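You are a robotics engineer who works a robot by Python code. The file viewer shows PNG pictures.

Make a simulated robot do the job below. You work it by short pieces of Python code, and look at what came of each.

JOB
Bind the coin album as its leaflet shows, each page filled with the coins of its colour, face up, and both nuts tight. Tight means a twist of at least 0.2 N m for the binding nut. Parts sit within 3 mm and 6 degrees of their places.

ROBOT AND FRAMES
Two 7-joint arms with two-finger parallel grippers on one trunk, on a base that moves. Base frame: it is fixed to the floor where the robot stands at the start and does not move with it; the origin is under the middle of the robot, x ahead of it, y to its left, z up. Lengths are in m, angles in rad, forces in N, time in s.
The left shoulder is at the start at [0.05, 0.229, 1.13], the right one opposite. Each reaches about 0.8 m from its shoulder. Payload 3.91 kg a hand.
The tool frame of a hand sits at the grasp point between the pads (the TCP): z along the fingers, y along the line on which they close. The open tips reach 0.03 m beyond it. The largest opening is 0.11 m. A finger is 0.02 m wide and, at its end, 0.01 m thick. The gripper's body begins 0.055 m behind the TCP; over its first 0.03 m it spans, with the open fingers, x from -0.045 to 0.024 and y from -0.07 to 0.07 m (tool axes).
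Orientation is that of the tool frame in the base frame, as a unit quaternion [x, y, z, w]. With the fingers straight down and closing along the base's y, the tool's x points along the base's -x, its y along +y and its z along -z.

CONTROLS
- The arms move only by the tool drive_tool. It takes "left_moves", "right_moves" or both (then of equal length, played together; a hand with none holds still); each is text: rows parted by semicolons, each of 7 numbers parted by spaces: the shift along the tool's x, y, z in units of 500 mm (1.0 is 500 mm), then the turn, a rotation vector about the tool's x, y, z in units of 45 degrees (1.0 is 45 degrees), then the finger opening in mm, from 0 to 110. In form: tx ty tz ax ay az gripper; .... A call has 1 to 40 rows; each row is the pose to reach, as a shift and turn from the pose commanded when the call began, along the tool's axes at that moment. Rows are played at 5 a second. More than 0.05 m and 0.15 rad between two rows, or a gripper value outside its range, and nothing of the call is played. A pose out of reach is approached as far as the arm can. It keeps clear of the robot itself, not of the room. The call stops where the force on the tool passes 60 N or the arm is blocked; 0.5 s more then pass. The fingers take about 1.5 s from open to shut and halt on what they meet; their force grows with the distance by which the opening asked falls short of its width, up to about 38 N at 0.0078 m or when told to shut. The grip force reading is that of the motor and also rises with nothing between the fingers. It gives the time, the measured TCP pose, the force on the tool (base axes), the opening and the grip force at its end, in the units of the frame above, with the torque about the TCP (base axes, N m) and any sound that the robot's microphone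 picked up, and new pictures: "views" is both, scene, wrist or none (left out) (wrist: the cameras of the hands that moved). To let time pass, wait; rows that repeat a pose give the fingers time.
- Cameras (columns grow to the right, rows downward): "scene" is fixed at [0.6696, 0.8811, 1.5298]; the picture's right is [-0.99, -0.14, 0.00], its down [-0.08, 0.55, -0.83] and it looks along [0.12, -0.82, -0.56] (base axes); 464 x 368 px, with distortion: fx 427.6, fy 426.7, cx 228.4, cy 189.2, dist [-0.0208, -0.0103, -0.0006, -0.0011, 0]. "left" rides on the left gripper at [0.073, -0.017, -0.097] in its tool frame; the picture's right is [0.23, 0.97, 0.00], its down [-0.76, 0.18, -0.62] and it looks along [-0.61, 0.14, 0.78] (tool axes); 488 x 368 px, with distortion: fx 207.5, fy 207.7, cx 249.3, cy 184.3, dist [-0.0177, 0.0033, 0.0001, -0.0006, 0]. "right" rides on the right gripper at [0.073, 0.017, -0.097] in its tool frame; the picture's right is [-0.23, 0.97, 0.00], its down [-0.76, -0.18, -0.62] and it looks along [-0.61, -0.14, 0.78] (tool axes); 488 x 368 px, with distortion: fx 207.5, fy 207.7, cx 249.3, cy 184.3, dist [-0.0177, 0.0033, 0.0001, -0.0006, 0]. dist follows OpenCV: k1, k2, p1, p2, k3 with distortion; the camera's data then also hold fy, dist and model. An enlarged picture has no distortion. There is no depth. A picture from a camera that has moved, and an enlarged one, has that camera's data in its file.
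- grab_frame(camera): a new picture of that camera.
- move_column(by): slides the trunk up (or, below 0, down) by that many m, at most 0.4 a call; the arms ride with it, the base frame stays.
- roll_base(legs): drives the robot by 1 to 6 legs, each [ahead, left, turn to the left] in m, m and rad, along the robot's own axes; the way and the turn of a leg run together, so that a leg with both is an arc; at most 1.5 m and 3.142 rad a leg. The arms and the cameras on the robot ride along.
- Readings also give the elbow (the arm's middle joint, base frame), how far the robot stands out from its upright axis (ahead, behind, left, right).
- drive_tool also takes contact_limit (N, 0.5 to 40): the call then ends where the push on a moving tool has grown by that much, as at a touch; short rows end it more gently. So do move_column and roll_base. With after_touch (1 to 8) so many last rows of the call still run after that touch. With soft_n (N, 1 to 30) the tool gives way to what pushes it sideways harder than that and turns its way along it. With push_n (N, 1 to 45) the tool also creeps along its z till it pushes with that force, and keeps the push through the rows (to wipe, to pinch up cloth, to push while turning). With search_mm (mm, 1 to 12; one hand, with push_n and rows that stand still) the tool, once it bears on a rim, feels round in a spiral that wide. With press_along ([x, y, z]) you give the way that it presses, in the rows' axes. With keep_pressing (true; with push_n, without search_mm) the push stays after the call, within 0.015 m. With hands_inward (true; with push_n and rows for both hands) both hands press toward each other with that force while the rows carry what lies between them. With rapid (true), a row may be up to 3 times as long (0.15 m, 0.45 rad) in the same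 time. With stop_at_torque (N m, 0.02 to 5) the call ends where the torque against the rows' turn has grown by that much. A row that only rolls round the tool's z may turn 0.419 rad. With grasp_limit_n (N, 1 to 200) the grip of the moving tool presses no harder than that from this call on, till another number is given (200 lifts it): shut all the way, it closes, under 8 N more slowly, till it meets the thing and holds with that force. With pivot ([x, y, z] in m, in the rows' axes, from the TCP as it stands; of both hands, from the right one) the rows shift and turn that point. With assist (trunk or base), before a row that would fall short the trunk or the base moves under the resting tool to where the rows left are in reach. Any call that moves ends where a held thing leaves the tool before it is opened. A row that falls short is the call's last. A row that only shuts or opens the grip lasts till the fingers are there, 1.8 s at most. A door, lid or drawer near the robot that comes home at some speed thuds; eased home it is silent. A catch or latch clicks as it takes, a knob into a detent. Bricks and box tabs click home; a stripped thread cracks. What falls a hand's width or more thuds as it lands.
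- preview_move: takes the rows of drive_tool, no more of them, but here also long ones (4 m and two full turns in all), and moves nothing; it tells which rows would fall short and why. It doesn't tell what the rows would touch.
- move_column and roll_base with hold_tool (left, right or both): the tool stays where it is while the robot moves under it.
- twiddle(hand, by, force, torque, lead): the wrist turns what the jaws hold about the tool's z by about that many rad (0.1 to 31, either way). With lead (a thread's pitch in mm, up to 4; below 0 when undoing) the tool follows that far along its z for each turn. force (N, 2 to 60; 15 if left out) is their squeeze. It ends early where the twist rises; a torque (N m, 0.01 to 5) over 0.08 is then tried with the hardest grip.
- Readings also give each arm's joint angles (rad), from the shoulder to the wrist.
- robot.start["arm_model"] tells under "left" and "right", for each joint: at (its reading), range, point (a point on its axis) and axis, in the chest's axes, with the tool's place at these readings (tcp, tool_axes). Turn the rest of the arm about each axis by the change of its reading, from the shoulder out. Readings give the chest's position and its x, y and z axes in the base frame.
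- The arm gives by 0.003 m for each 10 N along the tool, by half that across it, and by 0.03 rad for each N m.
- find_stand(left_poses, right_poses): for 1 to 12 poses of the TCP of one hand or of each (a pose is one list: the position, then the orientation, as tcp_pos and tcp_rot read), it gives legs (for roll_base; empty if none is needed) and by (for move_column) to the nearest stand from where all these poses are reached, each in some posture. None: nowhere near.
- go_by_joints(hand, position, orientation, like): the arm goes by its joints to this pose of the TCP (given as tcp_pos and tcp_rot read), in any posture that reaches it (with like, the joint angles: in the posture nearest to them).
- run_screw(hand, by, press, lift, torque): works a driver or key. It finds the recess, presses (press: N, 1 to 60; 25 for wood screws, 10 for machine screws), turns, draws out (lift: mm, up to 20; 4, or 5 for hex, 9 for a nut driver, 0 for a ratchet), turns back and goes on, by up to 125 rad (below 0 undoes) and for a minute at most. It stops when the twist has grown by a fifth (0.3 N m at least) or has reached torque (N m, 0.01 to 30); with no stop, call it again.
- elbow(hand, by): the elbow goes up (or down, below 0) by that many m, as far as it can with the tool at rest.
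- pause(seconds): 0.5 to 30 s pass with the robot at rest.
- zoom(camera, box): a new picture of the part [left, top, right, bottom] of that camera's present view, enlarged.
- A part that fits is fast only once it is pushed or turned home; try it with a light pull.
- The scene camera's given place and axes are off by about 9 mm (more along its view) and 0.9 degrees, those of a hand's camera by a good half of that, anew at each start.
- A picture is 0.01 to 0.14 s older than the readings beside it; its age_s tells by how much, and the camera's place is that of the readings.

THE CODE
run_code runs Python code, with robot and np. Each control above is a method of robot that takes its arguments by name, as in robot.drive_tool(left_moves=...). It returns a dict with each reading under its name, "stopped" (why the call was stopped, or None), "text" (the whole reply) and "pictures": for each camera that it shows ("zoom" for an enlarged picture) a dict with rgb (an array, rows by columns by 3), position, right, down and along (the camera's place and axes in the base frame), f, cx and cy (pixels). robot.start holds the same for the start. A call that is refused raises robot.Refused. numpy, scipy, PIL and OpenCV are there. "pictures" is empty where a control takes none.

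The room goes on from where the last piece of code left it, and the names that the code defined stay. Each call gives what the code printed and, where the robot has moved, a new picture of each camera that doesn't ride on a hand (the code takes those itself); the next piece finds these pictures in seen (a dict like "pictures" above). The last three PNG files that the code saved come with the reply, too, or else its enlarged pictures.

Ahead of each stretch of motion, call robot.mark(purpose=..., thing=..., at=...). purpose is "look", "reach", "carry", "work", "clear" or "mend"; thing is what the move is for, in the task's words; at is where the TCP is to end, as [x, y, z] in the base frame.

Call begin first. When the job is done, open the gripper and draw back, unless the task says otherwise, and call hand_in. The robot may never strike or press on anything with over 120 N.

Request:
begin()

```text
The code runs in /workdir/runs/start0.
t: 0.0
left_tcp_pos: [0.452, 0.2626, 1.1289]
left_tcp_rot: [-0.001, 1.0, 0.0, 0.001]
left_wrist_force: [0.4, 0.7, -0.4]
left_wrist_torque: [0.02, -0.01, -0.01]
left_gripper_width: 0.1099
left_grip_force: 0.1
left_joint angles: [1.803, 0.866, -1.29, 1.648, -1.367, 2.011, -2.292]
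left_elbow: [0.2587, 0.4526, 1.1866]
right_tcp_pos: [0.3278, -0.1297, 1.1987]
right_tcp_rot: [0.0, 1.0, 0.0, 0.0]
right_wrist_force: [0.4, 0.2, 0.5]
right_wrist_torque: [0.01, 0.01, -0.03]
right_gripper_width: 0.1099
right_grip_force: 0.1
right_joint angles: [2.025, 0.621, -1.204, 1.88, -0.972, 2.011, -1.674]
right_elbow: [0.2863, -0.3928, 1.2516]
trunk travel left (down, up): [-0.35, 0.153]
robot x, y, heading: [-0.0019, -0.004, 0.003]
stands out: [0.5, 0.295, 0.522, 0.461]
chest position: [-0.0012, -0.0, 1.1309]
chest axes: [[1.0, 0.0, 0.0], [0.0, 1.0, 0.0], [0.0, 0.0, 1.0]]
at 0 s; pictures: scene
```

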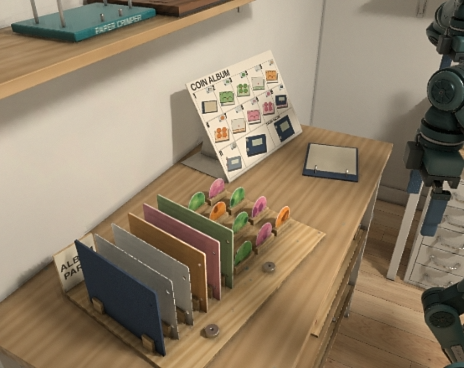

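```python
from PIL import Image
import json
print(robot.start.keys())
for k,v in robot.start.items():
    if k not in('pictures',): print(k, v)
def sv(r,name,key=None):
    ps=r['pictures']
    k=key or list(ps)[0]
    Image.fromarray(np.asarray(ps[k]['rgb']).astype('uint8')).save(name)
    return ps[k]
z1=robot.zoom(camera='scene',box=[180,45,310,185]); p=sv(z1,'z1.png'); print({k:v for k,v in p.items() if k!='rgb'},p['rgb'].shape)
z2=robot.zoom(camera='scene',box=[40,160,340,368]); sv(z2,'z2.png')
z3=robot.zoom(camera='scene',box=[290,130,370,190]); sv(z3,'z3.png')
```

```text
dict_keys(['stopped', 'text', 't', 'left_tcp_pos', 'left_tcp_rot', 'left_wrist_force', 'left_wrist_torque', 'left_gripper_width', 'left_grip_force', 'left_joint angles', 'left_elbow', 'right_tcp_pos', 'right_tcp_rot', 'right_wrist_force', 'right_wrist_torque', 'right_gripper_width', 'right_grip_force', 'right_joint angles', 'right_elbow', 'trunk travel left (down, up)', 'robot x, y, heading', 'stands out', 'chest position', 'chest axes', 'pictures', 'arm_model'])
stopped None
text t: 0.0
left_tcp_pos: [0.452, 0.2626, 1.1289]
left_tcp_rot: [-0.001, 1.0, 0.0, 0.001]
left_wrist_force: [0.4, 0.7, -0.4]
left_wrist_torque: [0.02, -0.01, -0.01]
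left_gripper_width: 0.1099
left_grip_force: 0.1
left_joint angles: [1.803, 0.866, -1.29, 1.648, -1.367, 2.011, -2.292]
left_elbow: [0.2587, 0.4526, 1.1866]
right_tcp_pos: [0.3278, -0.1297, 1.1987]
right_tcp_rot: [0.0, 1.0, 0.0, 0.0]
right_wrist_force: [0.4, 0.2, 0.5]
right_wrist_torque: [0.01, 0.01, -0.03]
right_gripper_width: 0.1099
right_grip_force: 0.1
right_joint angles: [2.025, 0.621, -1.204, 1.88, -0.972, 2.011, -1.674]
right_elbow: [0.2863, -0.3928, 1.2516]
trunk travel left (down, up): [-0.35, 0.153]
robot x, y, heading: [-0.0019, -0.004, 0.003]
stands out: [0.5, 0.295, 0.522, 0.461]
chest position: [-0.0012, -0.0, 1.1309]
chest axes: [[1.0, 0.0, 0.0], [0.0, 1.0, 0.0], [0.0, 0.0, 1.0]]
t 0.0
left_tcp_pos [0.452, 0.2626, 1.1289]
left_tcp_rot [-0.001, 1.0, 0.0, 0.001]
left_wrist_force [0.4, 0.7, -0.4]
left_wrist_torque [0.02, -0.01, -0.01]
left_gripper_width 0.1099
left_grip_force 0.1
left_joint angles [1.803, 0.866, -1.29, 1.648, -1.367, 2.011, -2.292]
left_elbow [0.2587, 0.4526, 1.1866]
right_tcp_pos [0.3278, -0.1297, 1.1987]
right_tcp_rot [0.0, 1.0, 0.0, 0.0]
right_wrist_force [0.4, 0.2, 0.5]
right_wrist_torque [0.01, 0.01, -0.03]
right_gripper_width 0.1099
right_grip_force 0.1
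right_joint angles [2.025, 0.621, -1.204, 1.88, -0.972, 2.011, -1.674]
right_elbow [0.2863, -0.3928, 1.2516]
trunk travel left (down, up) [-0.35, 0.153]
robot x, y, heading [-0.0019, -0.004, 0.003]
stands out [0.5, 0.295, 0.522, 0.461]
chest position [-0.0012, -0.0, 1.1309]
chest axes [[1.0, 0.0, 0.0], [0.0, 1.0, 0.0], [0.0, 0.0, 1.0]]
arm_model {'left': {'at': [1.80345, 0.86638, -1.29015, 1.64724, -1.36729, 2.00992, -2.29179], 'range': [[-1.15192, 2.96706], [-0.40143, 2.56563], [-2.56563, 2.56563], [0.03491, 2.51327], [-2.86234, 2.86234], [-2.00713, 2.00713], [-3.00197, 3.00197]], 'point': [[0.05, 0.1646, 0.0], [0.05, 0.229, 0.0], [0.1086, 0.2999, 0.0139], [0.2583, 0.4528, 0.0551], [0.3293, 0.4019, 0.0996], [0.4515, 0.2634, 0.1864], [0.4515, 0.2634, 0.1314]], 'axis': [[0.0, -1.0, 0.0], [-0.2305, 0.0, 0.9731], [-0.6302, -0.762, -0.1493], [0.4269, -0.1794, -0.8863], [-0.5986, 0.6786, -0.4257], [0.7501, 0.6613, -0.0005], [0.0, 0.0007, 1.0]], 'slides': [False, False, False, False, False, False, False], 'tcp': [0.4515, 0.2633, -0.0036], 'tool_axes': [[-1.0, -0.0016, 0.0], [-0.0016, 1.0, -0.0007], [0.0, -0.0007, -1.0]]}, 'right': {'at': [2.02423, 0.62116, -1.20428, 1.87972, -0.97267, 2.00992, -1.67429], 'range': [[-1.15192, 2.96706], [-0.40143, 2.56563], [-2.56563, 2.56563], [0.03491, 2.51327], [-2.86234, 2.86234], [-2.00713, 2.00713], [-3.00197, 3.00197]], 'point': [[0.05, -0.1646, 0.0], [0.05, -0.229, 0.0], [0.118, -0.2831, 0.0331], [0.2832, -0.3943, 0.1216], [0.3082, -0.3143, 0.1727], [0.3272, -0.1307, 0.2595], [0.3273, -0.1307, 0.2045]], 'axis': [[0.0, -1.0, 0.0], [0.4381, 0.0, -0.8989], [0.731, -0.582, 0.3563], [-0.5965, -0.2914, 0.7478], [0.0936, 0.9001, 0.4254], [-0.9946, 0.1035, -0.0001], [0.0001, 0.0002, -1.0]], 'slides': [False, False, False, False, False, False, False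], 'tcp': [0.3273, -0.1306, 0.0695], 'tool_axes': [[-1.0, 0.0001, -0.0001], [0.0001, 1.0, 0.0002], [0.0001, 0.0002, -1.0]]}}
{'position': array([0.6696, 0.8811, 1.5298]), 'right': array([-0.9898, -0.1428,  0.    ]), 'down': array([-0.0792,  0.5494, -0.8318]), 'along': array([ 0.1187, -0.8233, -0.5551]), 'f': 1135.2, 'cx': 187.4, 'cy': 384.8, 'age_s': 0.054} (374, 464, 3)
at 0 s; pictures: z1.png, z2.png, z3.png
```

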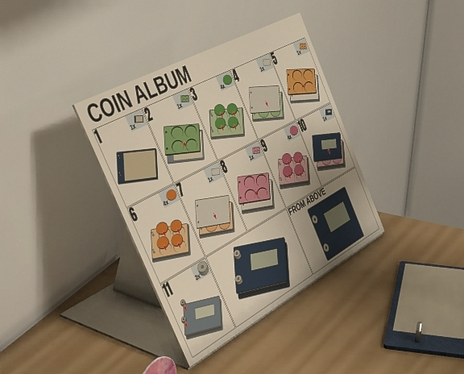

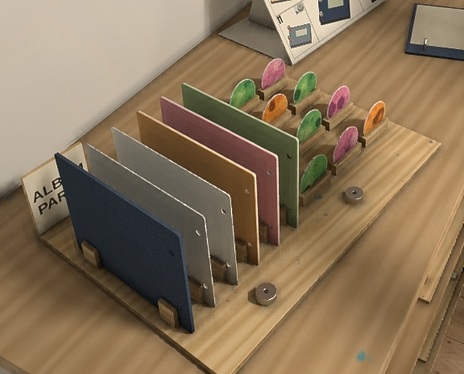

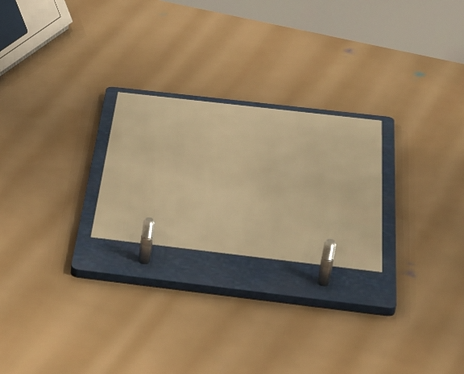

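```python
import cv2
def zs(cam,box,name,scale=2):
    r=robot.zoom(camera=cam,box=box); p=r['pictures']['zoom']
    im=Image.fromarray(np.asarray(p['rgb']).astype('uint8'))
    im=im.resize((im.width*scale,im.height*scale),Image.LANCZOS); im.save(name)
    return p
a=zs('scene',[195,72,255,125],'z1.png')
b=zs('scene',[235,55,295,115],'z2.png')
c=zs('scene',[210,110,305,182],'z3.png')
```

```text
at 0 s; pictures: z1.png, z2.png, z3.png
```

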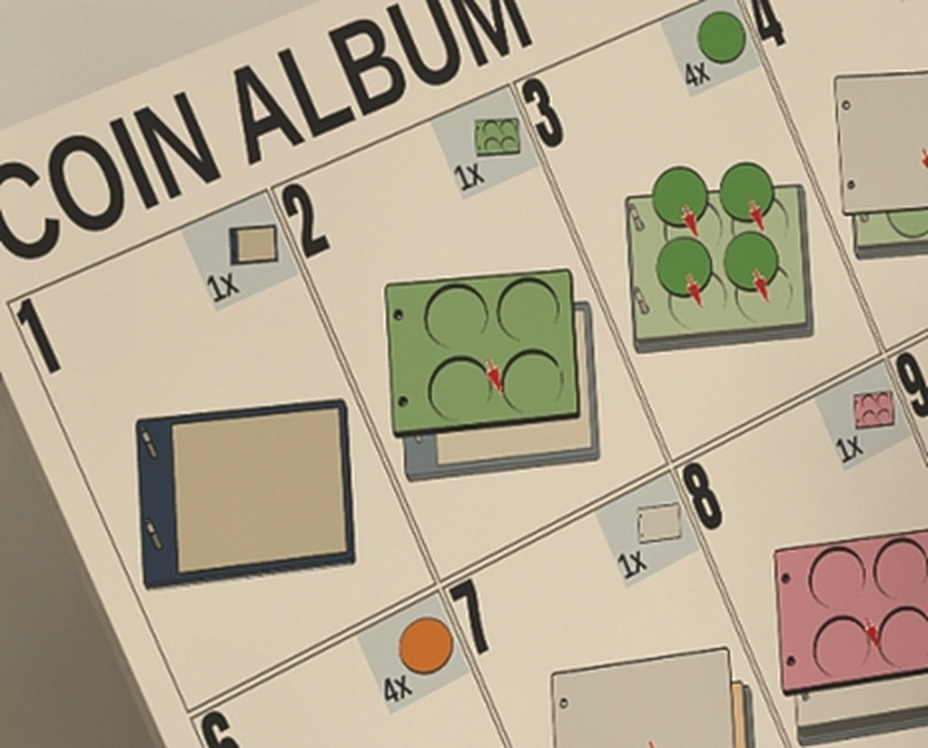

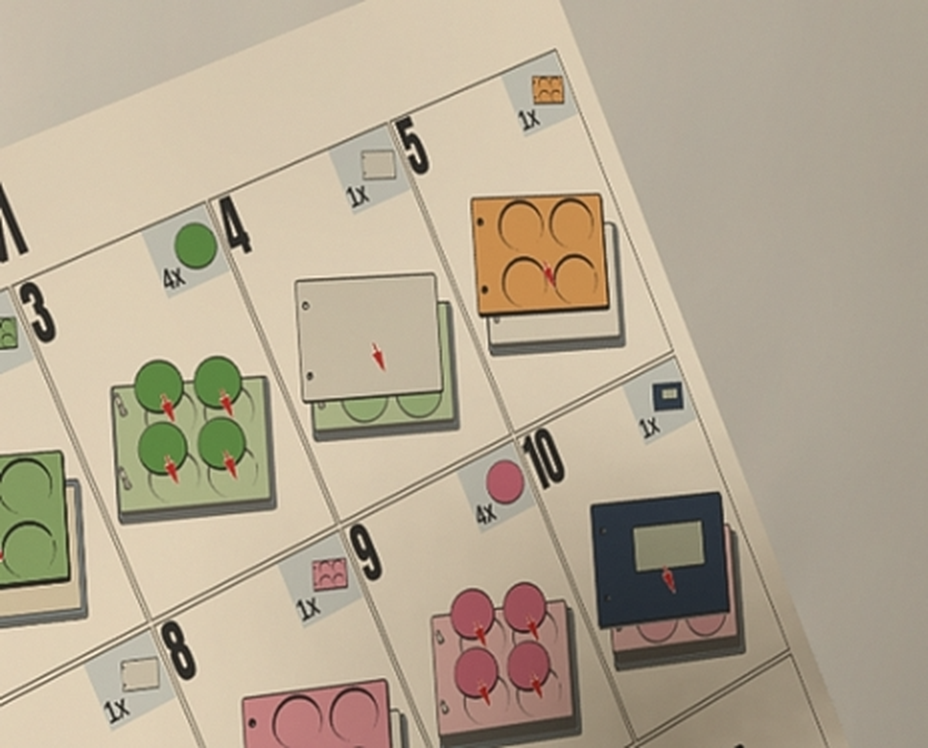

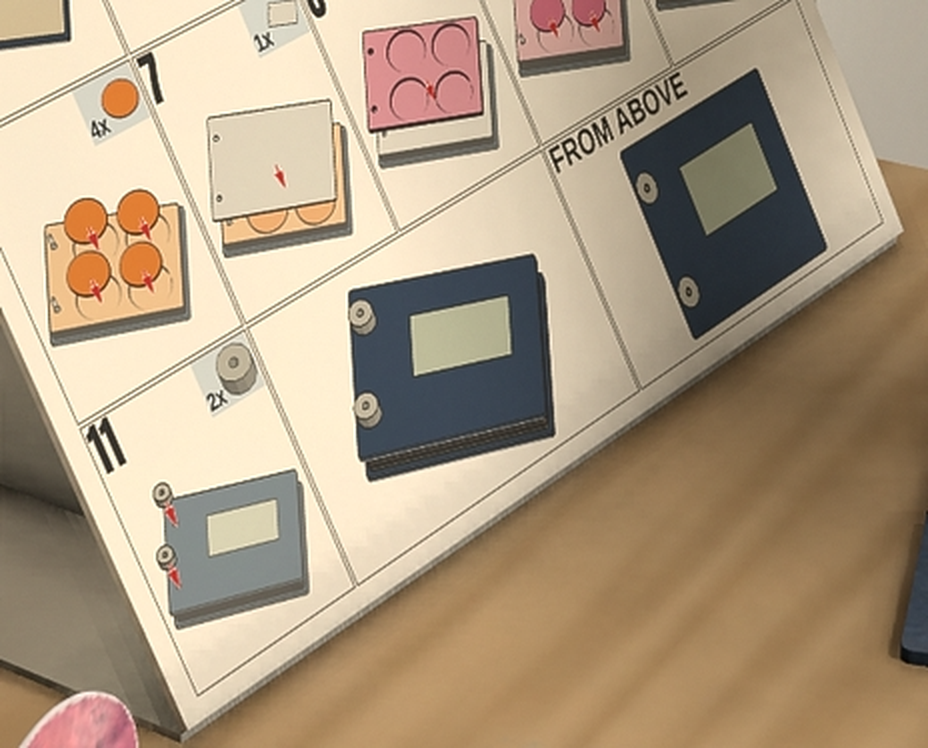

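```python
a=zs('scene',[185,170,300,260],'z1.png')
def gf(cam,name,scale=2):
    r=robot.grab_frame(camera=cam); p=r['pictures'][cam]
    im=Image.fromarray(np.asarray(p['rgb']).astype('uint8'))
    im=im.resize((im.width*scale,im.height*scale),Image.LANCZOS); im.save(name)
    return p
L0=gf('left','l.png'); R0=gf('right','r.png')
for p in (L0,R0): print({k:v for k,v in p.items() if k!='rgb'})
```

```text
{'position': array([0.3791, 0.2467, 1.223 ]), 'right': array([-2.280e-01,  9.737e-01, -9.000e-04]), 'down': array([0.7608, 0.1788, 0.6239]), 'along': array([ 0.6076,  0.1415, -0.7816]), 'f': 207.5, 'cx': 249.3, 'cy': 184.3, 'fy': 207.7, 'dist': array([-0.0177,  0.0033,  0.0001, -0.0006,  0.    ]), 'model': 'radial', 'age_s': 0.026}
{'position': array([ 0.2541, -0.1146,  1.2964]), 'right': array([2.276e-01, 9.737e-01, 7.000e-04]), 'down': array([ 0.7605, -0.1782,  0.6243]), 'along': array([ 0.6081, -0.1417, -0.7811]), 'f': 207.5, 'cx': 249.3, 'cy': 184.3, 'fy': 207.7, 'dist': array([-0.0177,  0.0033,  0.0001, -0.0006,  0.    ]), 'model': 'radial', 'age_s': 0.033}
at 0 s; pictures: z1.png, l.png, r.png
```

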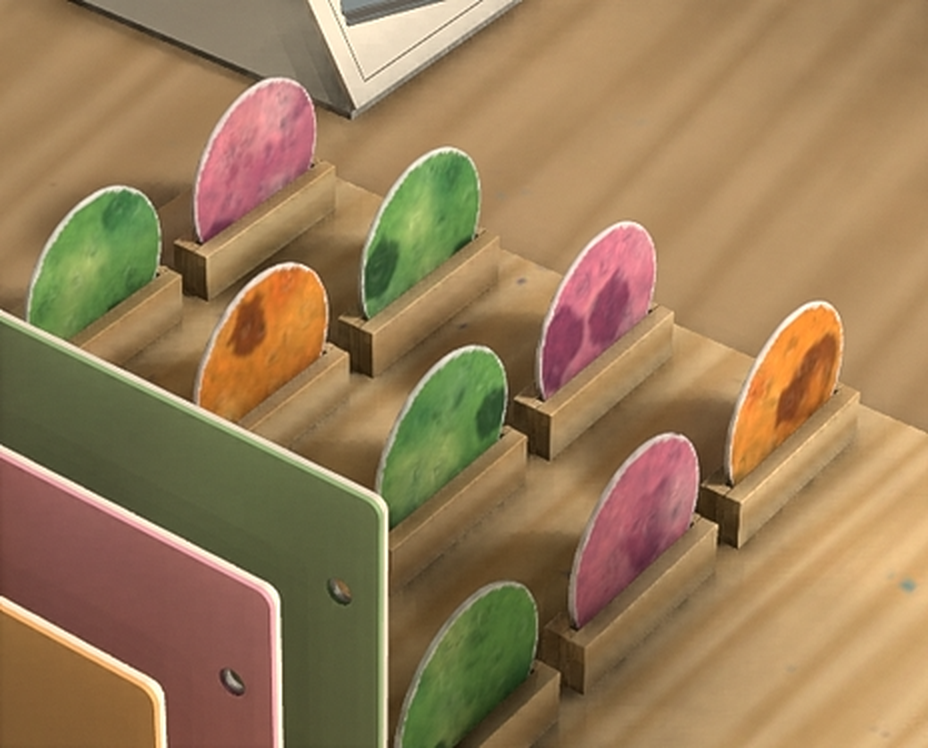

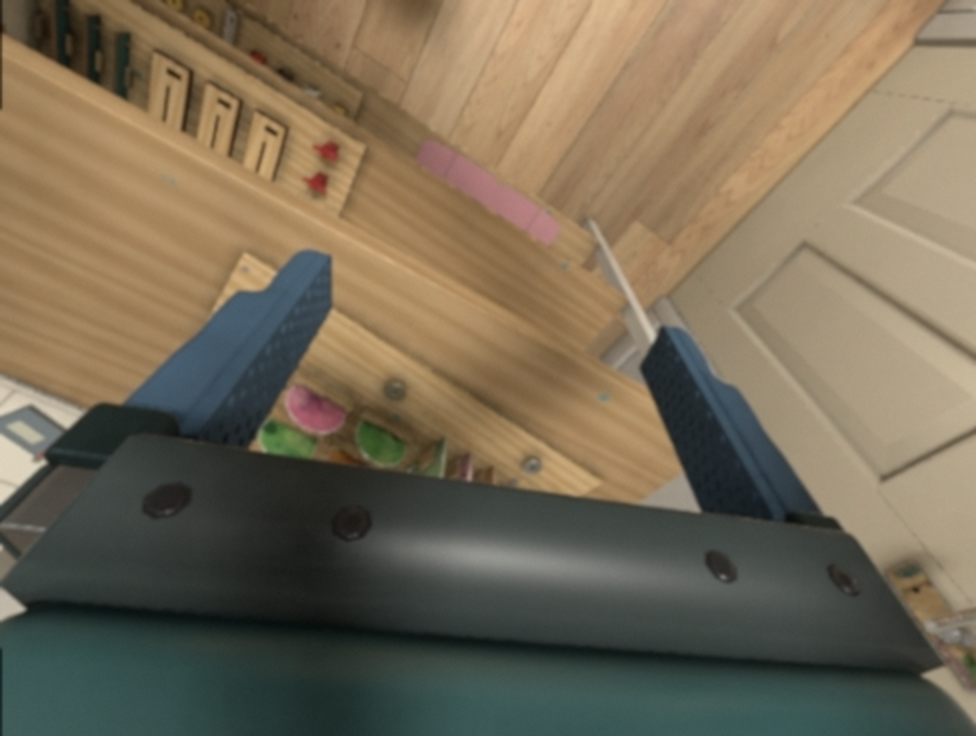

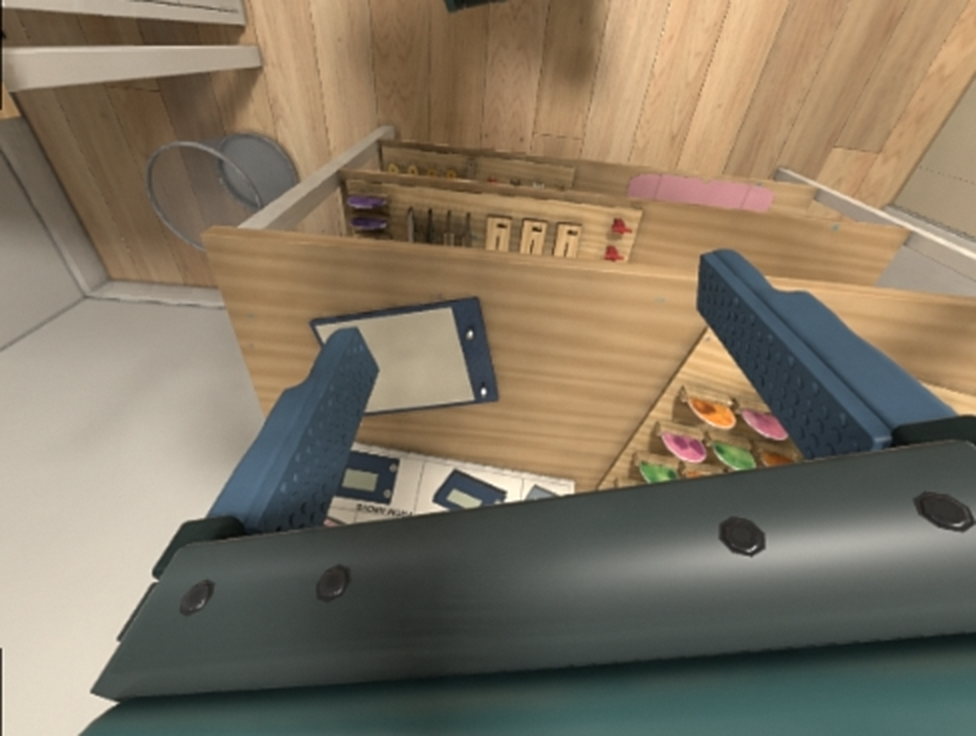

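```python
P={}
P['s_pages']=zs('scene',[55,185,245,368],'z1.png')
P['r_cover']=zs('right',[145,125,265,215],'z2.png')
P['r_rack']=zs('right',[290,145,430,250],'z3.png')
for k,p in P.items(): print(k,{a:v for a,v in p.items() if a!='rgb'},p['rgb'].shape)
```

```text
s_pages {'position': array([0.6696, 0.8811, 1.5298]), 'right': array([-0.9898, -0.1428,  0.    ]), 'down': array([-0.0792,  0.5494, -0.8318]), 'along': array([ 0.1187, -0.8233, -0.5551]), 'f': 864.5, 'cx': 391.5, 'cy': 8.4, 'age_s': 0.054} (374, 464, 3)
r_cover {'position': array([ 0.2541, -0.1146,  1.2964]), 'right': array([2.276e-01, 9.737e-01, 7.000e-04]), 'down': array([ 0.7605, -0.1782,  0.6243]), 'along': array([ 0.6081, -0.1417, -0.7811]), 'f': 840.0, 'cx': 424.3, 'cy': 244.4, 'age_s': 0.033} (372, 488, 3)
r_rack {'position': array([ 0.2541, -0.1146,  1.2964]), 'right': array([2.276e-01, 9.737e-01, 7.000e-04]), 'down': array([ 0.7605, -0.1782,  0.6243]), 'along': array([ 0.6081, -0.1417, -0.7811]), 'f': 709.5, 'cx': -139.4, 'cy': 140.4, 'age_s': 0.033} (372, 488, 3)
at 0 s; pictures: z1.png, z2.png, z3.png
```

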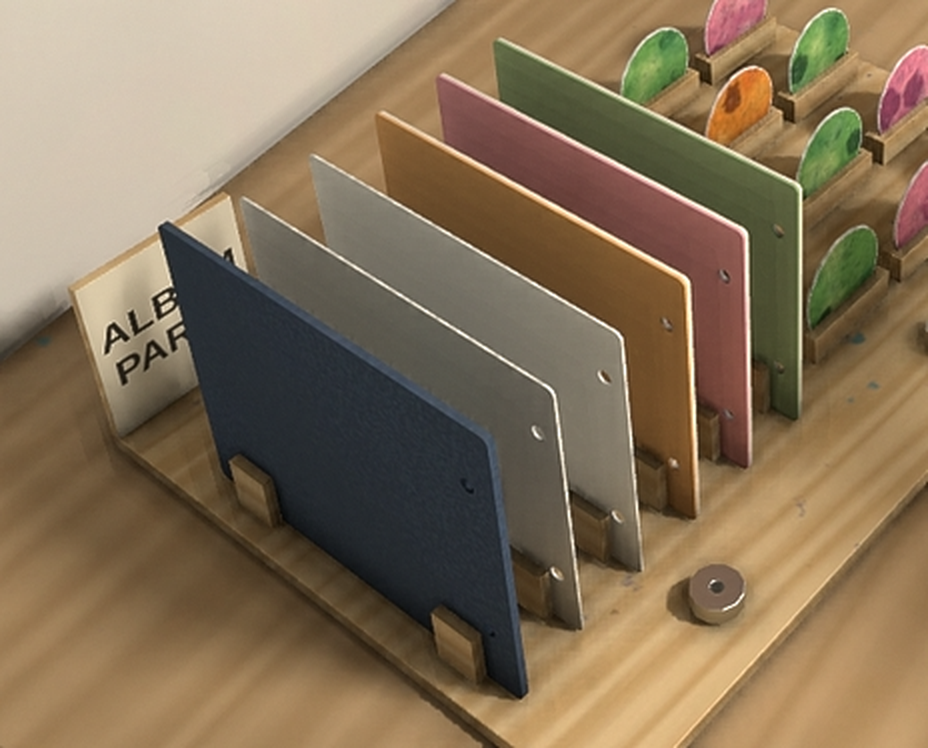

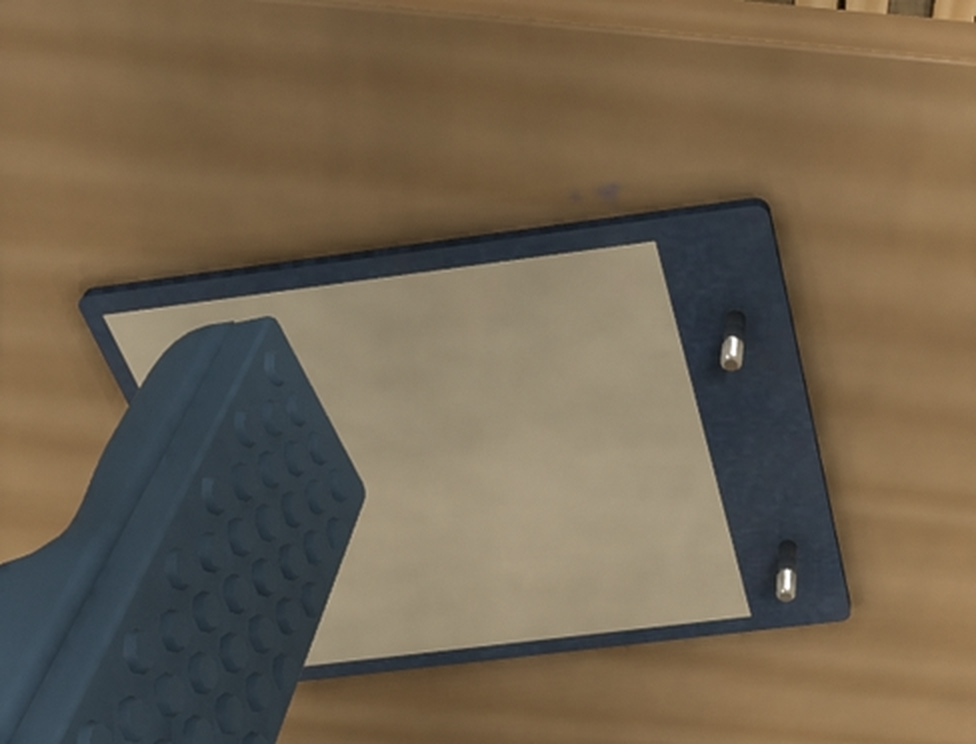

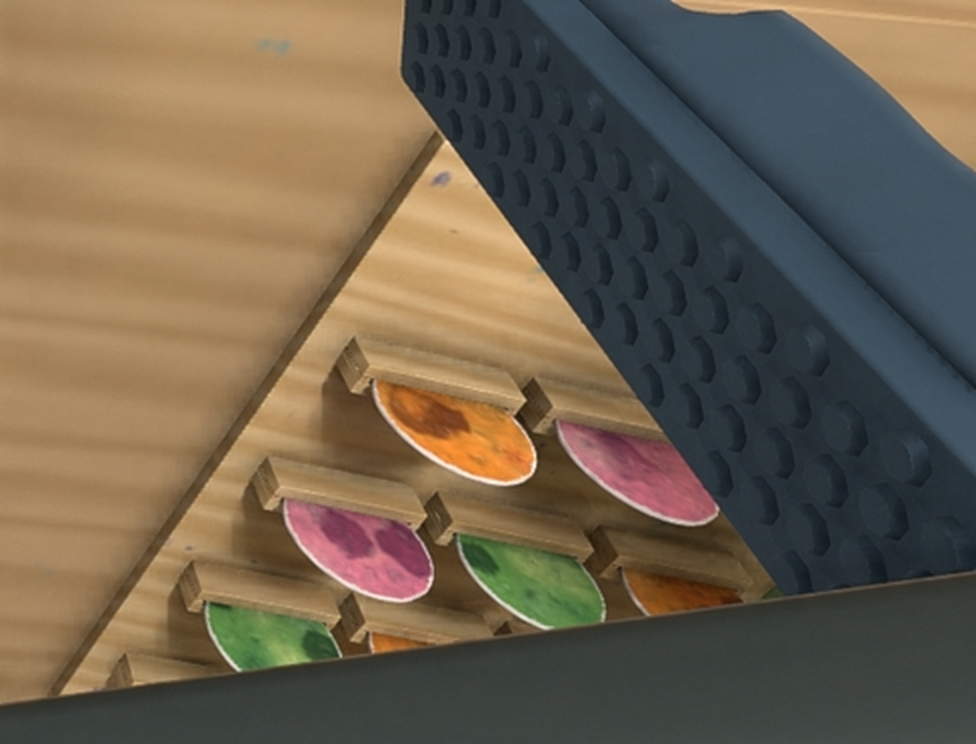

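```python
from scipy.spatial.transform import Rotation as Rot
from scipy.optimize import least_squares
np.set_printoptions(precision=4,suppress=True,linewidth=160)
def ray(p,u,v,s=2):
    # u,v in pixel of picture scaled by s
    u=(u+0.5)/s-0.5; v=(v+0.5)/s-0.5
    fx=p['f']; fy=p.get('fy',fx)
    if 'dist' in p and p['dist'] is not None:
        K=np.array([[fx,0,p['cx']],[0,fy,p['cy']],[0,0,1]])
        x,y=cv2.undistortPoints(np.array([[[u,v]]],float),K,np.array(p['dist'],float))[0,0]
    else: x=(u-p['cx'])/fx; y=(v-p['cy'])/fy
    d=np.array(p['along'])+x*np.array(p['right'])+y*np.array(p['down'])
    return np.array(p['position'],float),d/np.linalg.norm(d)
def proj(p,X,s=2):
    X=np.atleast_2d(X)-np.array(p['position'])
    z=X@np.array(p['along']); x=X@np.array(p['right'])/z; y=X@np.array(p['down'])/z
    if 'dist' in p and p['dist'] is not None:
        k1,k2,p1,p2,k3=p['dist']; r2=x*x+y*y; f=1+k1*r2+k2*r2*r2+k3*r2**3
        x,y=x*f+2*p1*x*y+p2*(r2+2*x*x), y*f+p1*(r2+2*y*y)+2*p2*x*y
    u=p['f']*x+p['cx']; v=p.get('fy',p['f'])*y+p['cy']
    return np.stack([(u+.5)*s-.5,(v+.5)*s-.5],1)
def tri(*rays):
    A=np.zeros((3,3));b=np.zeros(3)
    for o,d in rays:
        M=np.eye(3)-np.outer(d,d);A+=M;b+=M@o
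    X=np.linalg.solve(A,b)
    return X,[round(float(np.linalg.norm(np.cross(X-o,d)))*1000,1) for o,d in rays]
def onz(r,z):
    o,d=r; return o+d*(z-o[2])/d[2]
P['s_cover']=zs('scene',[290,130,370,190],'z1.png')
P['l_rack']=zs('left',[115,150,315,260],'z2.png')
P['s_rack']=zs('scene',[190,170,335,345],'z3.png')
```

```text
at 0 s; pictures: z1.png, z2.png, z3.png
```

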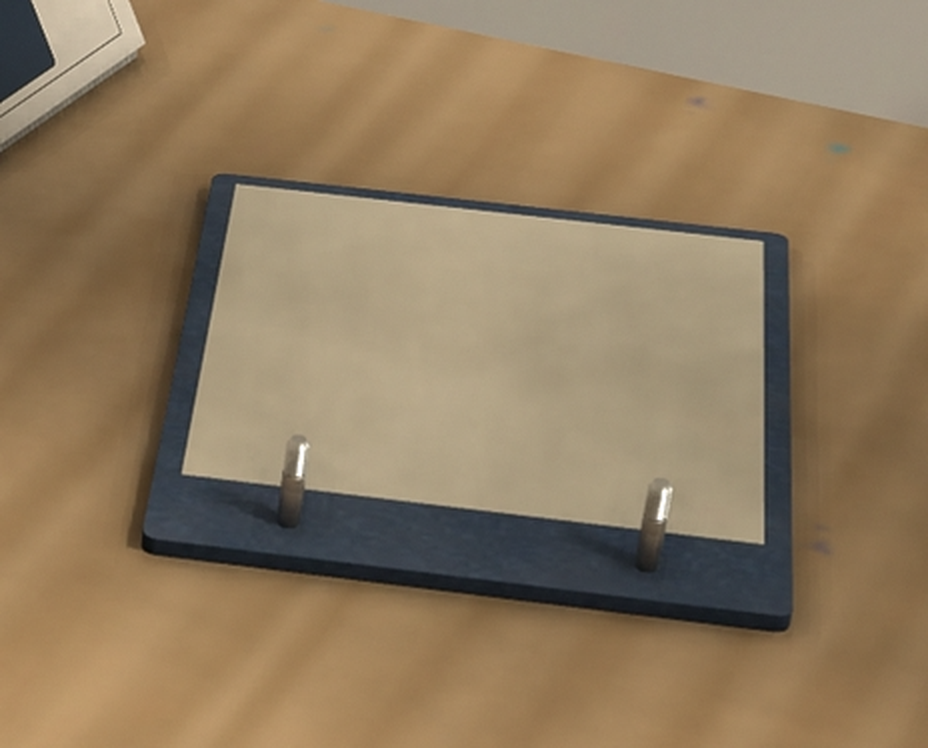

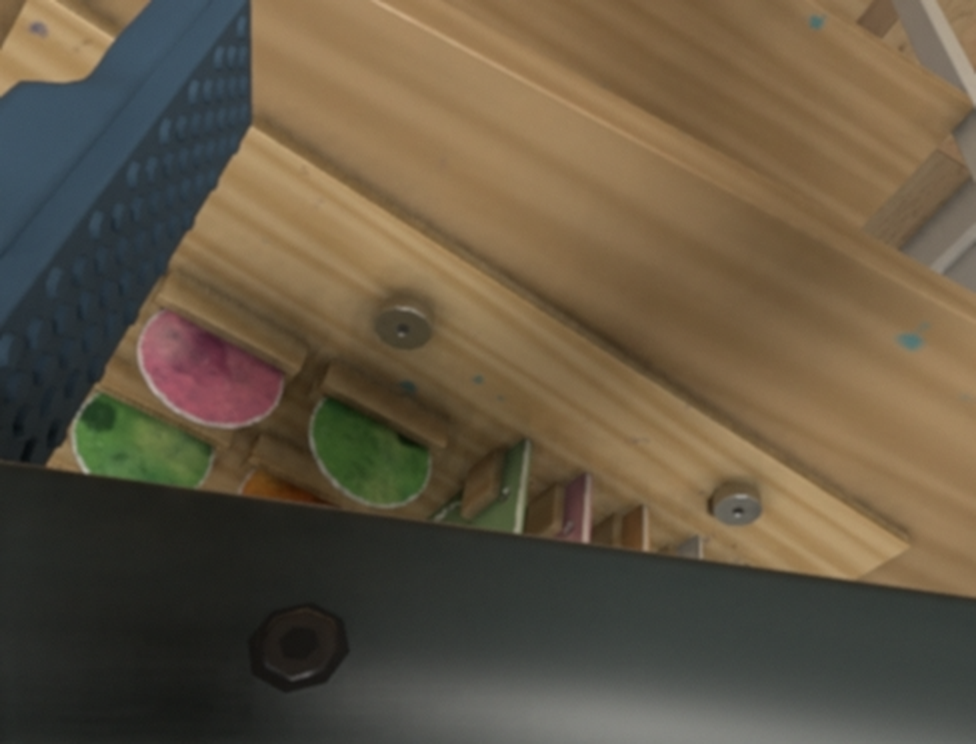

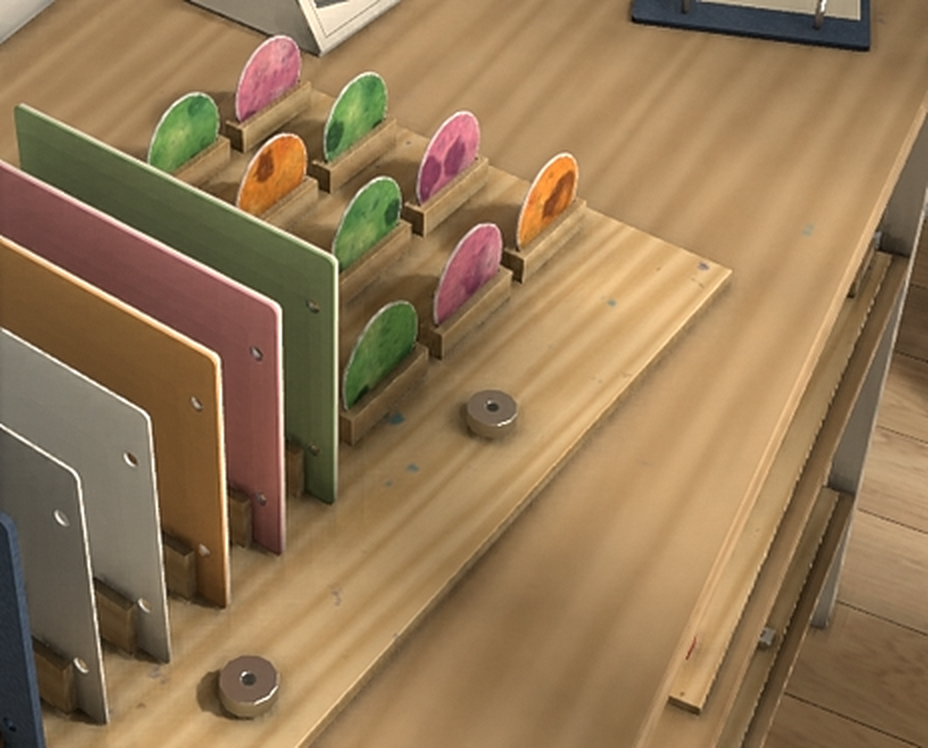

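```python
R_=lambda k,u,v: ray(P[k],u,v)
pairs={
'paper_near_post':(('s_cover',764,545),('r_cover',655,241)),
'paper_far_post':(('s_cover',182,475),('r_cover',751,616)),
'paper_near_out':(('s_cover',764,241),('r_cover',103,316)),
'post_near_top':(('s_cover',662,481),('r_cover',731,365)),
'post_far_top':(('s_cover',298,438),('r_cover',786,595)),
'spot':(('s_cover',821,547),('r_cover',608,193)),
'spot2':(('s_rack',808,231),('r_rack',275,45)),
'spot3':(('s_rack',704,267),('r_rack',441,179),('l_rack',38,29)),
'nut1':(('s_rack',492,406),('l_rack',403,329)),
'nut2':(('s_rack',248,678),('l_rack',738,511)),
'spot4':(('s_rack',412,467),('l_rack',478,380)),
'spot5':(('s_rack',396,418),('l_rack',408,387)),
'greenbot':(('s_rack',335,502),('l_rack',527,440)),
'pinkbot':(('s_rack',283,553),('l_rack',588,474)),
'orangebot':(('s_rack',227,606),('l_rack',645,506)),
}
for k,v in pairs.items(): print(k,*tri(*[R_(*a) for a in v]))
```

```text
paper_near_post [ 0.4628 -0.2148  0.8862] [11.7, 11.7]
paper_far_post [ 0.6045 -0.2261  0.888 ] [10.3, 10.3]
paper_near_out [ 0.4472 -0.3699  0.8923] [12.1, 12.1]
post_near_top [ 0.4919 -0.1999  0.9112] [11.0, 11.0]
post_far_top [ 0.5783 -0.207   0.9116] [9.7, 9.7]
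spot [ 0.4476 -0.2239  0.8816] [12.0, 12.0]
spot2 [0.5141 0.0158 0.8764] [10.0, 10.0]
spot3 [0.5774 0.069  0.8876] [11.6, 7.5, 4.3]
nut1 [0.6818 0.2097 0.8971] [6.0, 6.0]
nut2 [0.7742 0.3859 0.8925] [5.3, 5.3]
spot4 [0.718  0.2445 0.8844] [6.0, 6.0]
spot5 [0.729  0.2132 0.8856] [5.9, 5.9]
greenbot [0.7523 0.2731 0.8854] [6.3, 6.3]
pinkbot [0.772  0.3071 0.8842] [6.2, 6.2]
orangebot [0.792  0.341  0.8833] [5.8, 5.8]
at 0 s; pictures: none, as the robot has not moved
```

```python
S0=robot.grab_frame(camera='scene')['pictures']['scene']
def planview(p,z,x0,x1,y0,y1,res=0.001,grid=0.1):
    xs=np.arange(x1,x0,-res); ys=np.arange(y1,y0,-res)
    Y,X=np.meshgrid(ys,xs)
    pts=np.stack([X.ravel(),Y.ravel(),np.full(X.size,z)],1)
    uv=proj(p,pts,1)
    front=((pts-np.array(p['position']))@np.array(p['along']))>0.02
    uv[~front]=-1
    im=cv2.remap(np.asarray(p['rgb']).astype('uint8'),uv[:,0].reshape(X.shape).astype('float32'),uv[:,1].reshape(X.shape).astype('float32'),cv2.INTER_CUBIC)
    if grid:
        for gx in np.arange(np.ceil(x0/grid)*grid,x1,grid):
            r=int(round((x1-gx)/res)); cv2.line(im,(0,r),(im.shape[1],r),(0,255,255),1); cv2.putText(im,'%.2f'%gx,(2,r-2),0,0.4,(255,255,0))
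        for gy in np.arange(np.ceil(y0/grid)*grid,y1,grid):
            c=int(round((y1-gy)/res)); cv2.line(im,(c,0),(c,im.shape[0]),(0,255,255),1); cv2.putText(im,'%.2f'%gy,(c+2,12),0,0.4,(255,255,0))
    return im
Image.fromarray(planview(S0,0.88,0.2,1.2,-0.7,0.7,0.0013)).save('a.png')
Image.fromarray(planview(R0,0.88,0.0,1.0,-0.7,0.7,0.0013)).save('b.png')
Image.fromarray(cv2.resize(np.asarray(S0['rgb']).astype('uint8'),None,fx=2.2,fy=2.2,interpolation=cv2.INTER_CUBIC)).save('c.png')
```

```text
at 0 s; pictures: a.png, b.png, c.png
```

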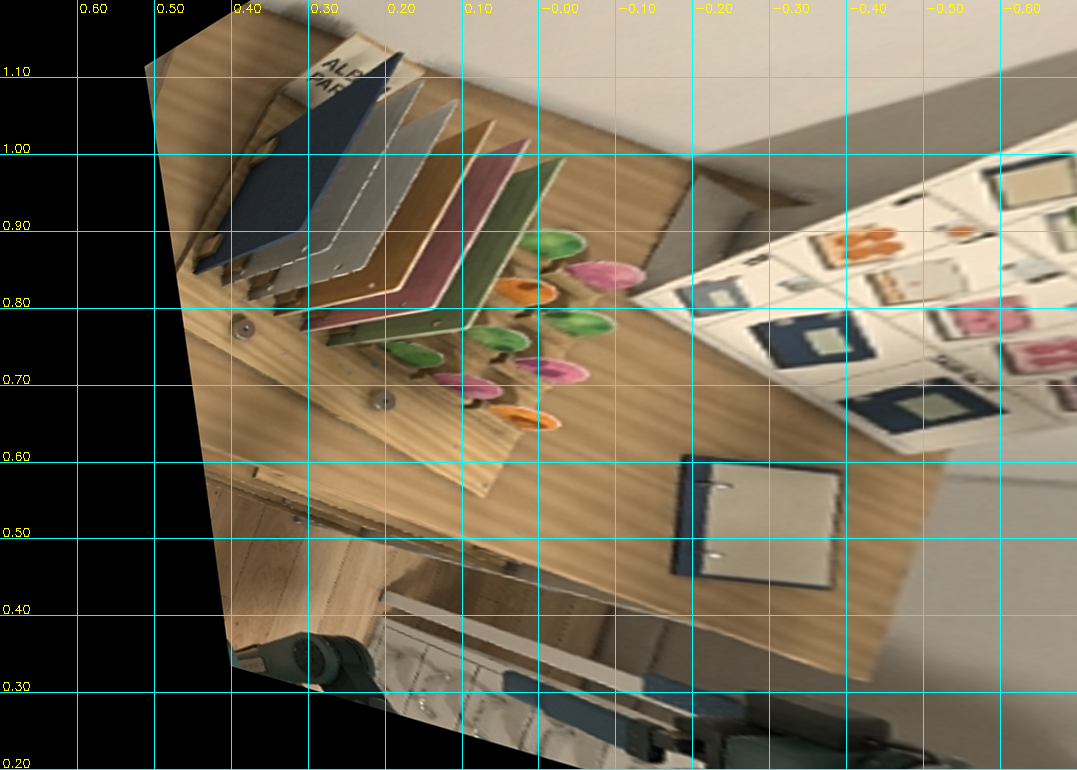

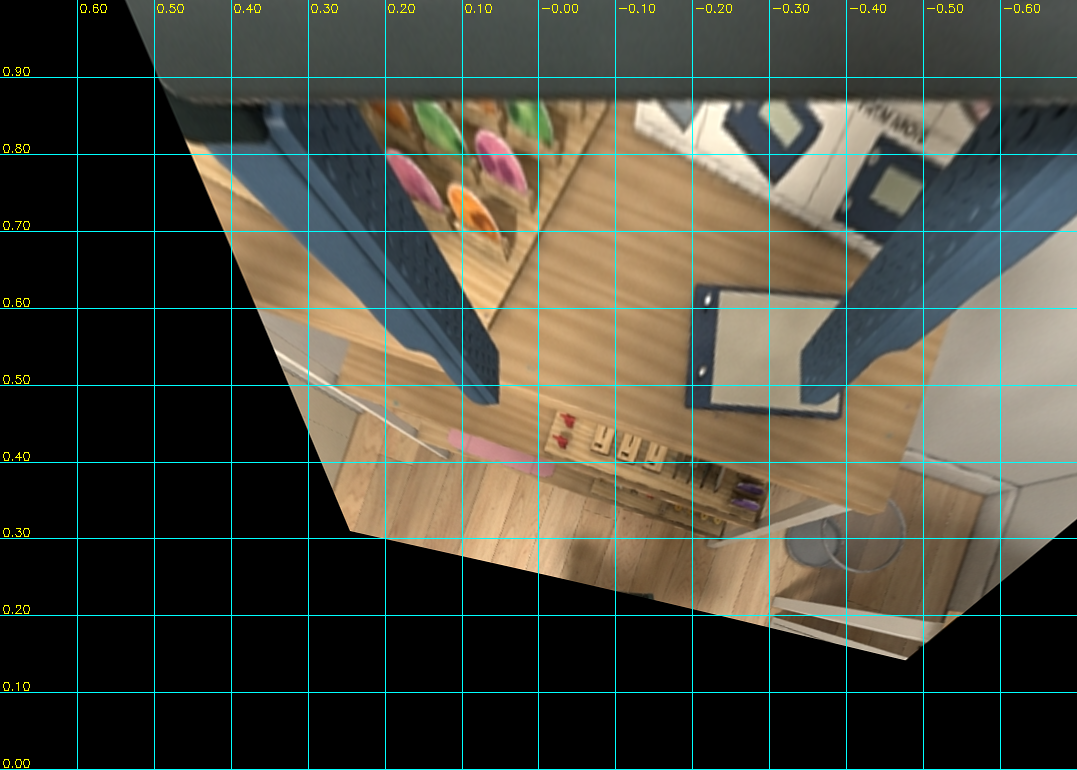

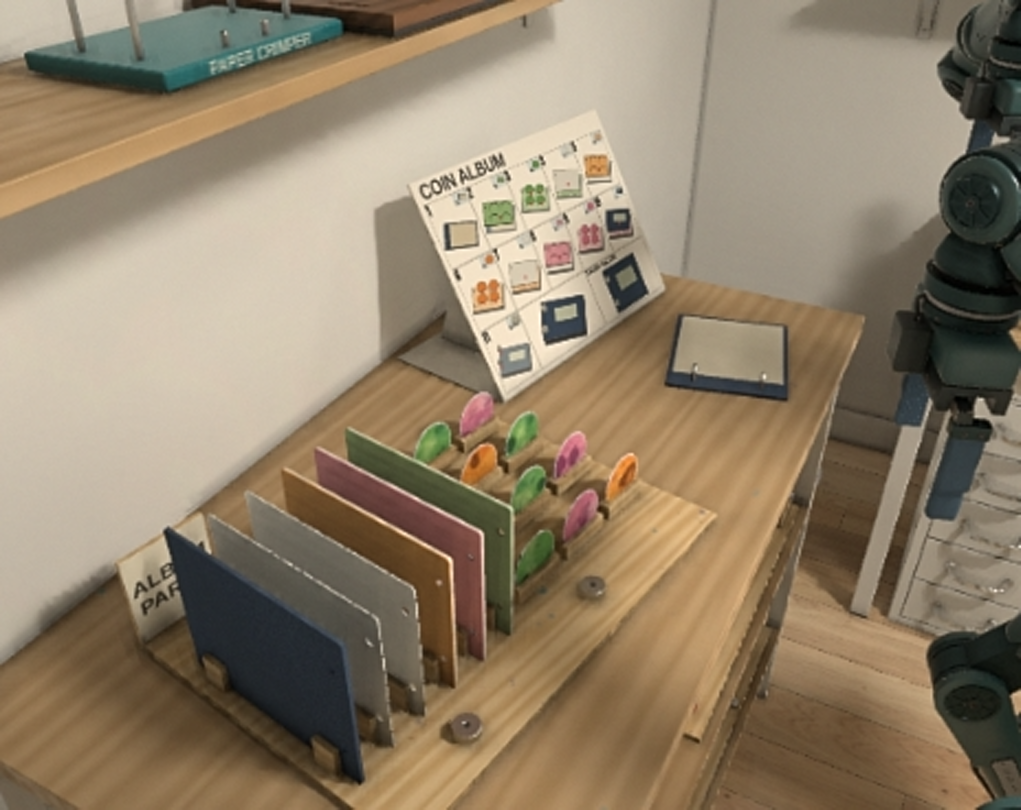

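```python
P['s_grip']=zs('scene',[385,60,464,245],'z1.png')
P['r_finger']=zs('right',[330,110,488,240],'z2.png')
P['s_shelf']=zs('scene',[0,0,270,130],'z3.png')
```

```text
at 0 s; pictures: z1.png, z2.png, z3.png
```

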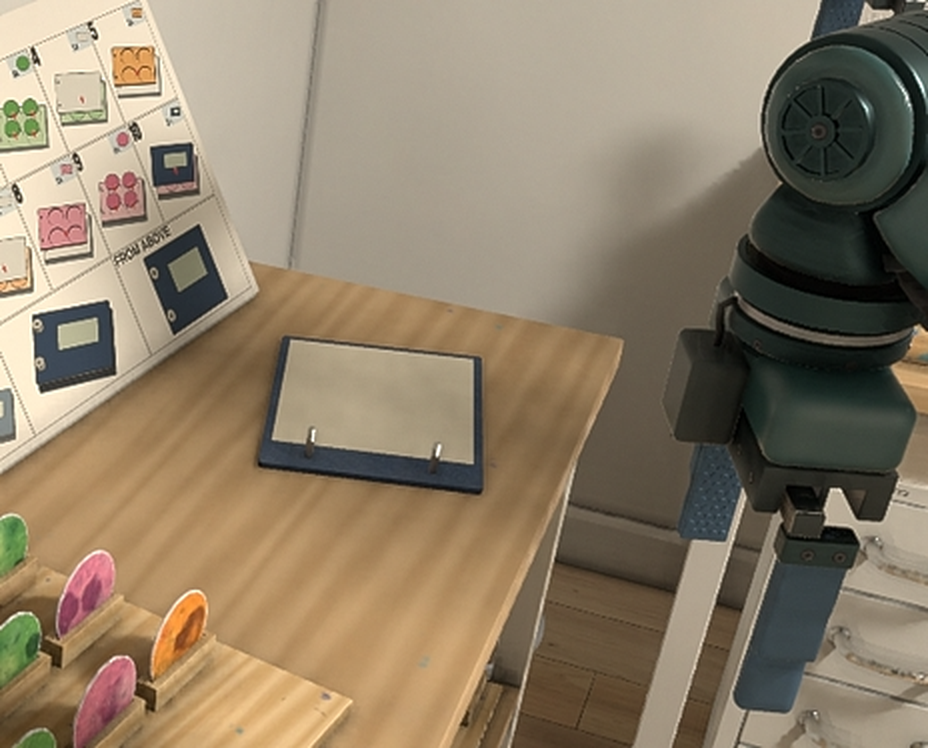

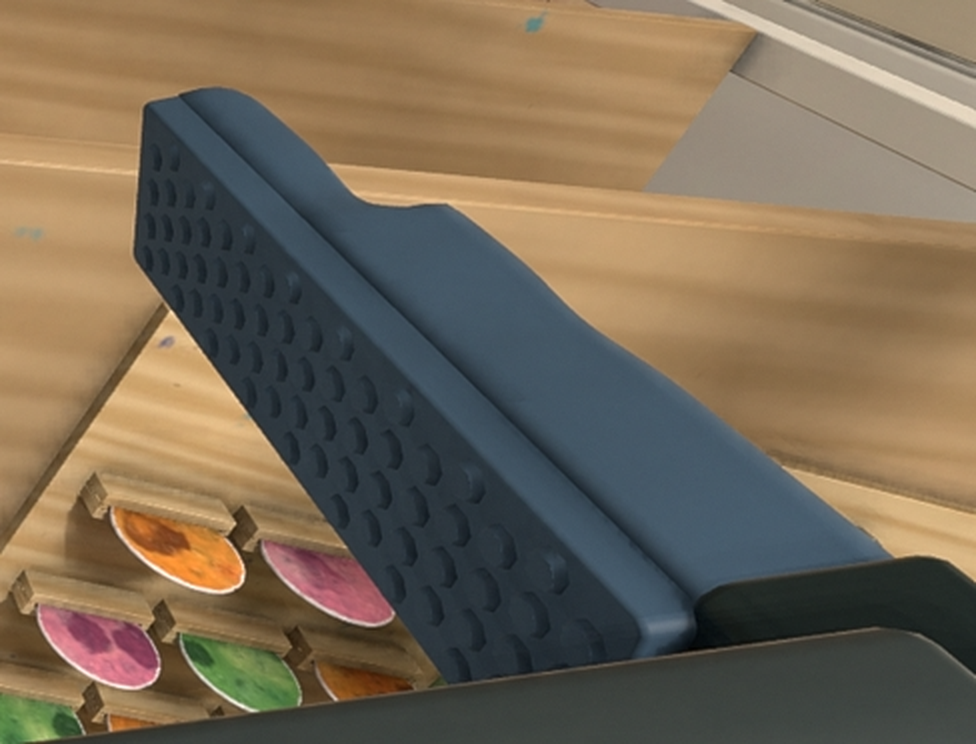

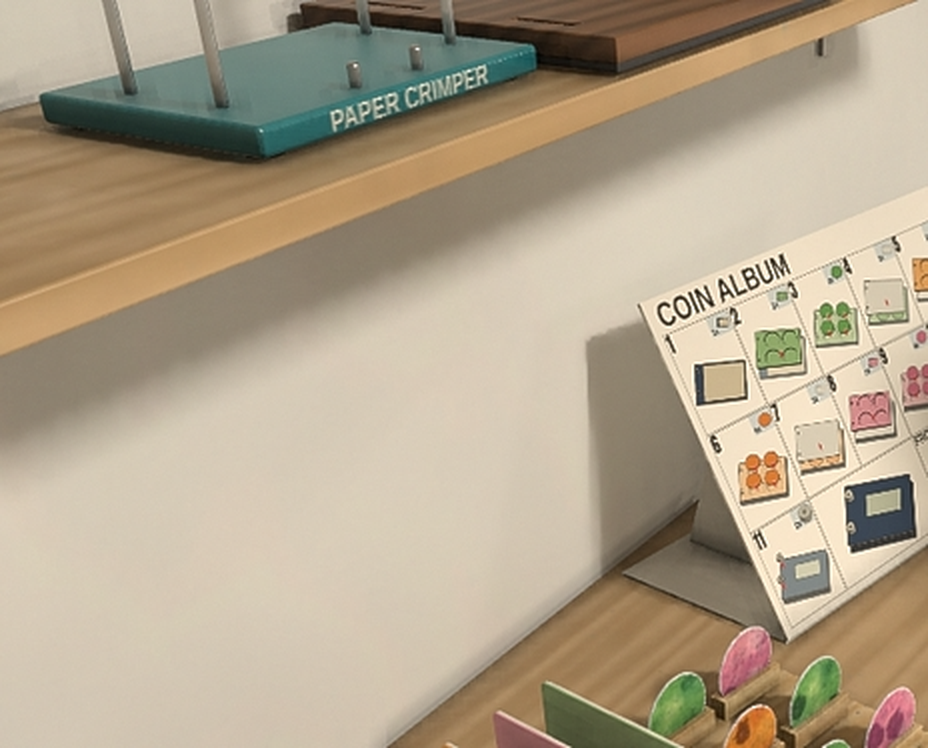

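```python
st=robot.start
def pose(r,h): return np.array(r[h+'_tcp_pos'],float),Rot.from_quat(r[h+'_tcp_rot'])
pr,Rr=pose(st,'right')
def totool(o,d,p,R): return R.inv().apply(o-p),R.inv().apply(d)
for nm,uv in dict(padtip=(147,103),padback=(182,95),tipout=(225,88),t2=(262,108),step0=(358,200),step1=(445,205),m1=(520,260),m2=(590,325),m3=(700,400),base=(885,555),padbase=(640,645),blk=(945,560),rail=(885,630)).items():
    o,d=totool(*R_('r_finger',*uv),pr,Rr); t=(0.010-o[0])/d[0]; print(nm,(o+t*d)*1000)
for nm,uv in dict(padtip=(147,103),padtip2=(135,257),padbase=(640,645)).items():
    o,d=totool(*R_('r_finger',*uv),pr,Rr); t=(0.055-o[1])/d[1]; print(nm,'on pad plane',(o+t*d)*1000)
# table edges
e1=onz(ray(R0,205,231),0.878); e2=onz(ray(R0,697,274),0.878); print(e1,e2,np.degrees(np.arctan2(*(e2-e1)[[1,0]])))
n=np.array([np.cos(np.radians(-18)),np.sin(np.radians(-18)),0])
for uv in [(385,745),(695,505)]:
    X=onz(R_('s_shelf',*uv),0.878); print('wall',X,X@n)
nw=1.01
o,d=R_('s_shelf',0,108); X=o+d*(nw-o@n)/(d@n); print('shelf back',X)
for uv in [(0,300),(850,8)]:
    Y=onz(R_('s_shelf',*uv),X[2]); print('shelf front',Y,Y@n)
o,d=R_('s_shelf',0,355); print(o+d*(Y@n-o@n)/(d@n))
```

```text
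padtip [10.     63.3092 21.7884]
padback [10.     66.9617 21.9427]
tipout [10.     71.1615 21.5126]
t2 [10.     72.3552 15.7066]
step0 [10.     71.8696 -3.9987]
step1 [10.     77.2896 -7.2707]
m1 [ 10.      77.7473 -16.7043]
m2 [ 10.      77.1778 -25.8468]
m3 [ 10.      78.106  -35.2562]
base [ 10.      77.7756 -49.893 ]
padbase [ 10.      62.5437 -53.6306]
blk [ 10.      80.0673 -50.8168]
rail [ 10.      73.964  -54.8096]
padtip on pad plane [20.9792 55.      1.1936]
padtip2 on pad plane [ 4.7882 55.      1.276 ]
padbase on pad plane [ 20.1285  55.     -60.6378]
[ 0.3344 -0.443   0.878 ] [0.4995 0.0512 0.878 ] 71.52979912814999
wall [1.0886 0.0651 0.878 ] 1.015159137507308
wall [ 0.9348 -0.3456  0.878 ] 0.9958307907903657
shelf back [1.1362 0.2283 1.3675]
shelf front [0.9839 0.4684 1.3675] 0.7910333543888765
shelf front [ 0.7691 -0.0872  1.3675] 0.7583955879034411
[0.9615 0.5051 1.3647]
at 0 s; pictures: none, as the robot has not moved
```

```python
def zq(cam,box):
    return robot.zoom(camera=cam,box=box)['pictures']['zoom']
def up(p,s=2):
    im=Image.fromarray(np.asarray(p['rgb']).astype('uint8')); return im.resize((im.width*s,im.height*s),Image.LANCZOS)
def bright(im,g=0.6):
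    a=np.asarray(im).astype(float)/255; return Image.fromarray((a**g*255).astype('uint8'))
P['r_fa']=zq('right',[70,150,230,280]); P['l_fa']=zq('left',[40,110,200,240]); P['l_fb']=zq('left',[290,150,450,280])
bright(up(P['r_fa'])).save('z1.png');bright(up(P['l_fa'])).save('z2.png');bright(up(P['l_fb'])).save('z3.png')
```

```text
at 0 s; pictures: z1.png, z2.png, z3.png
```

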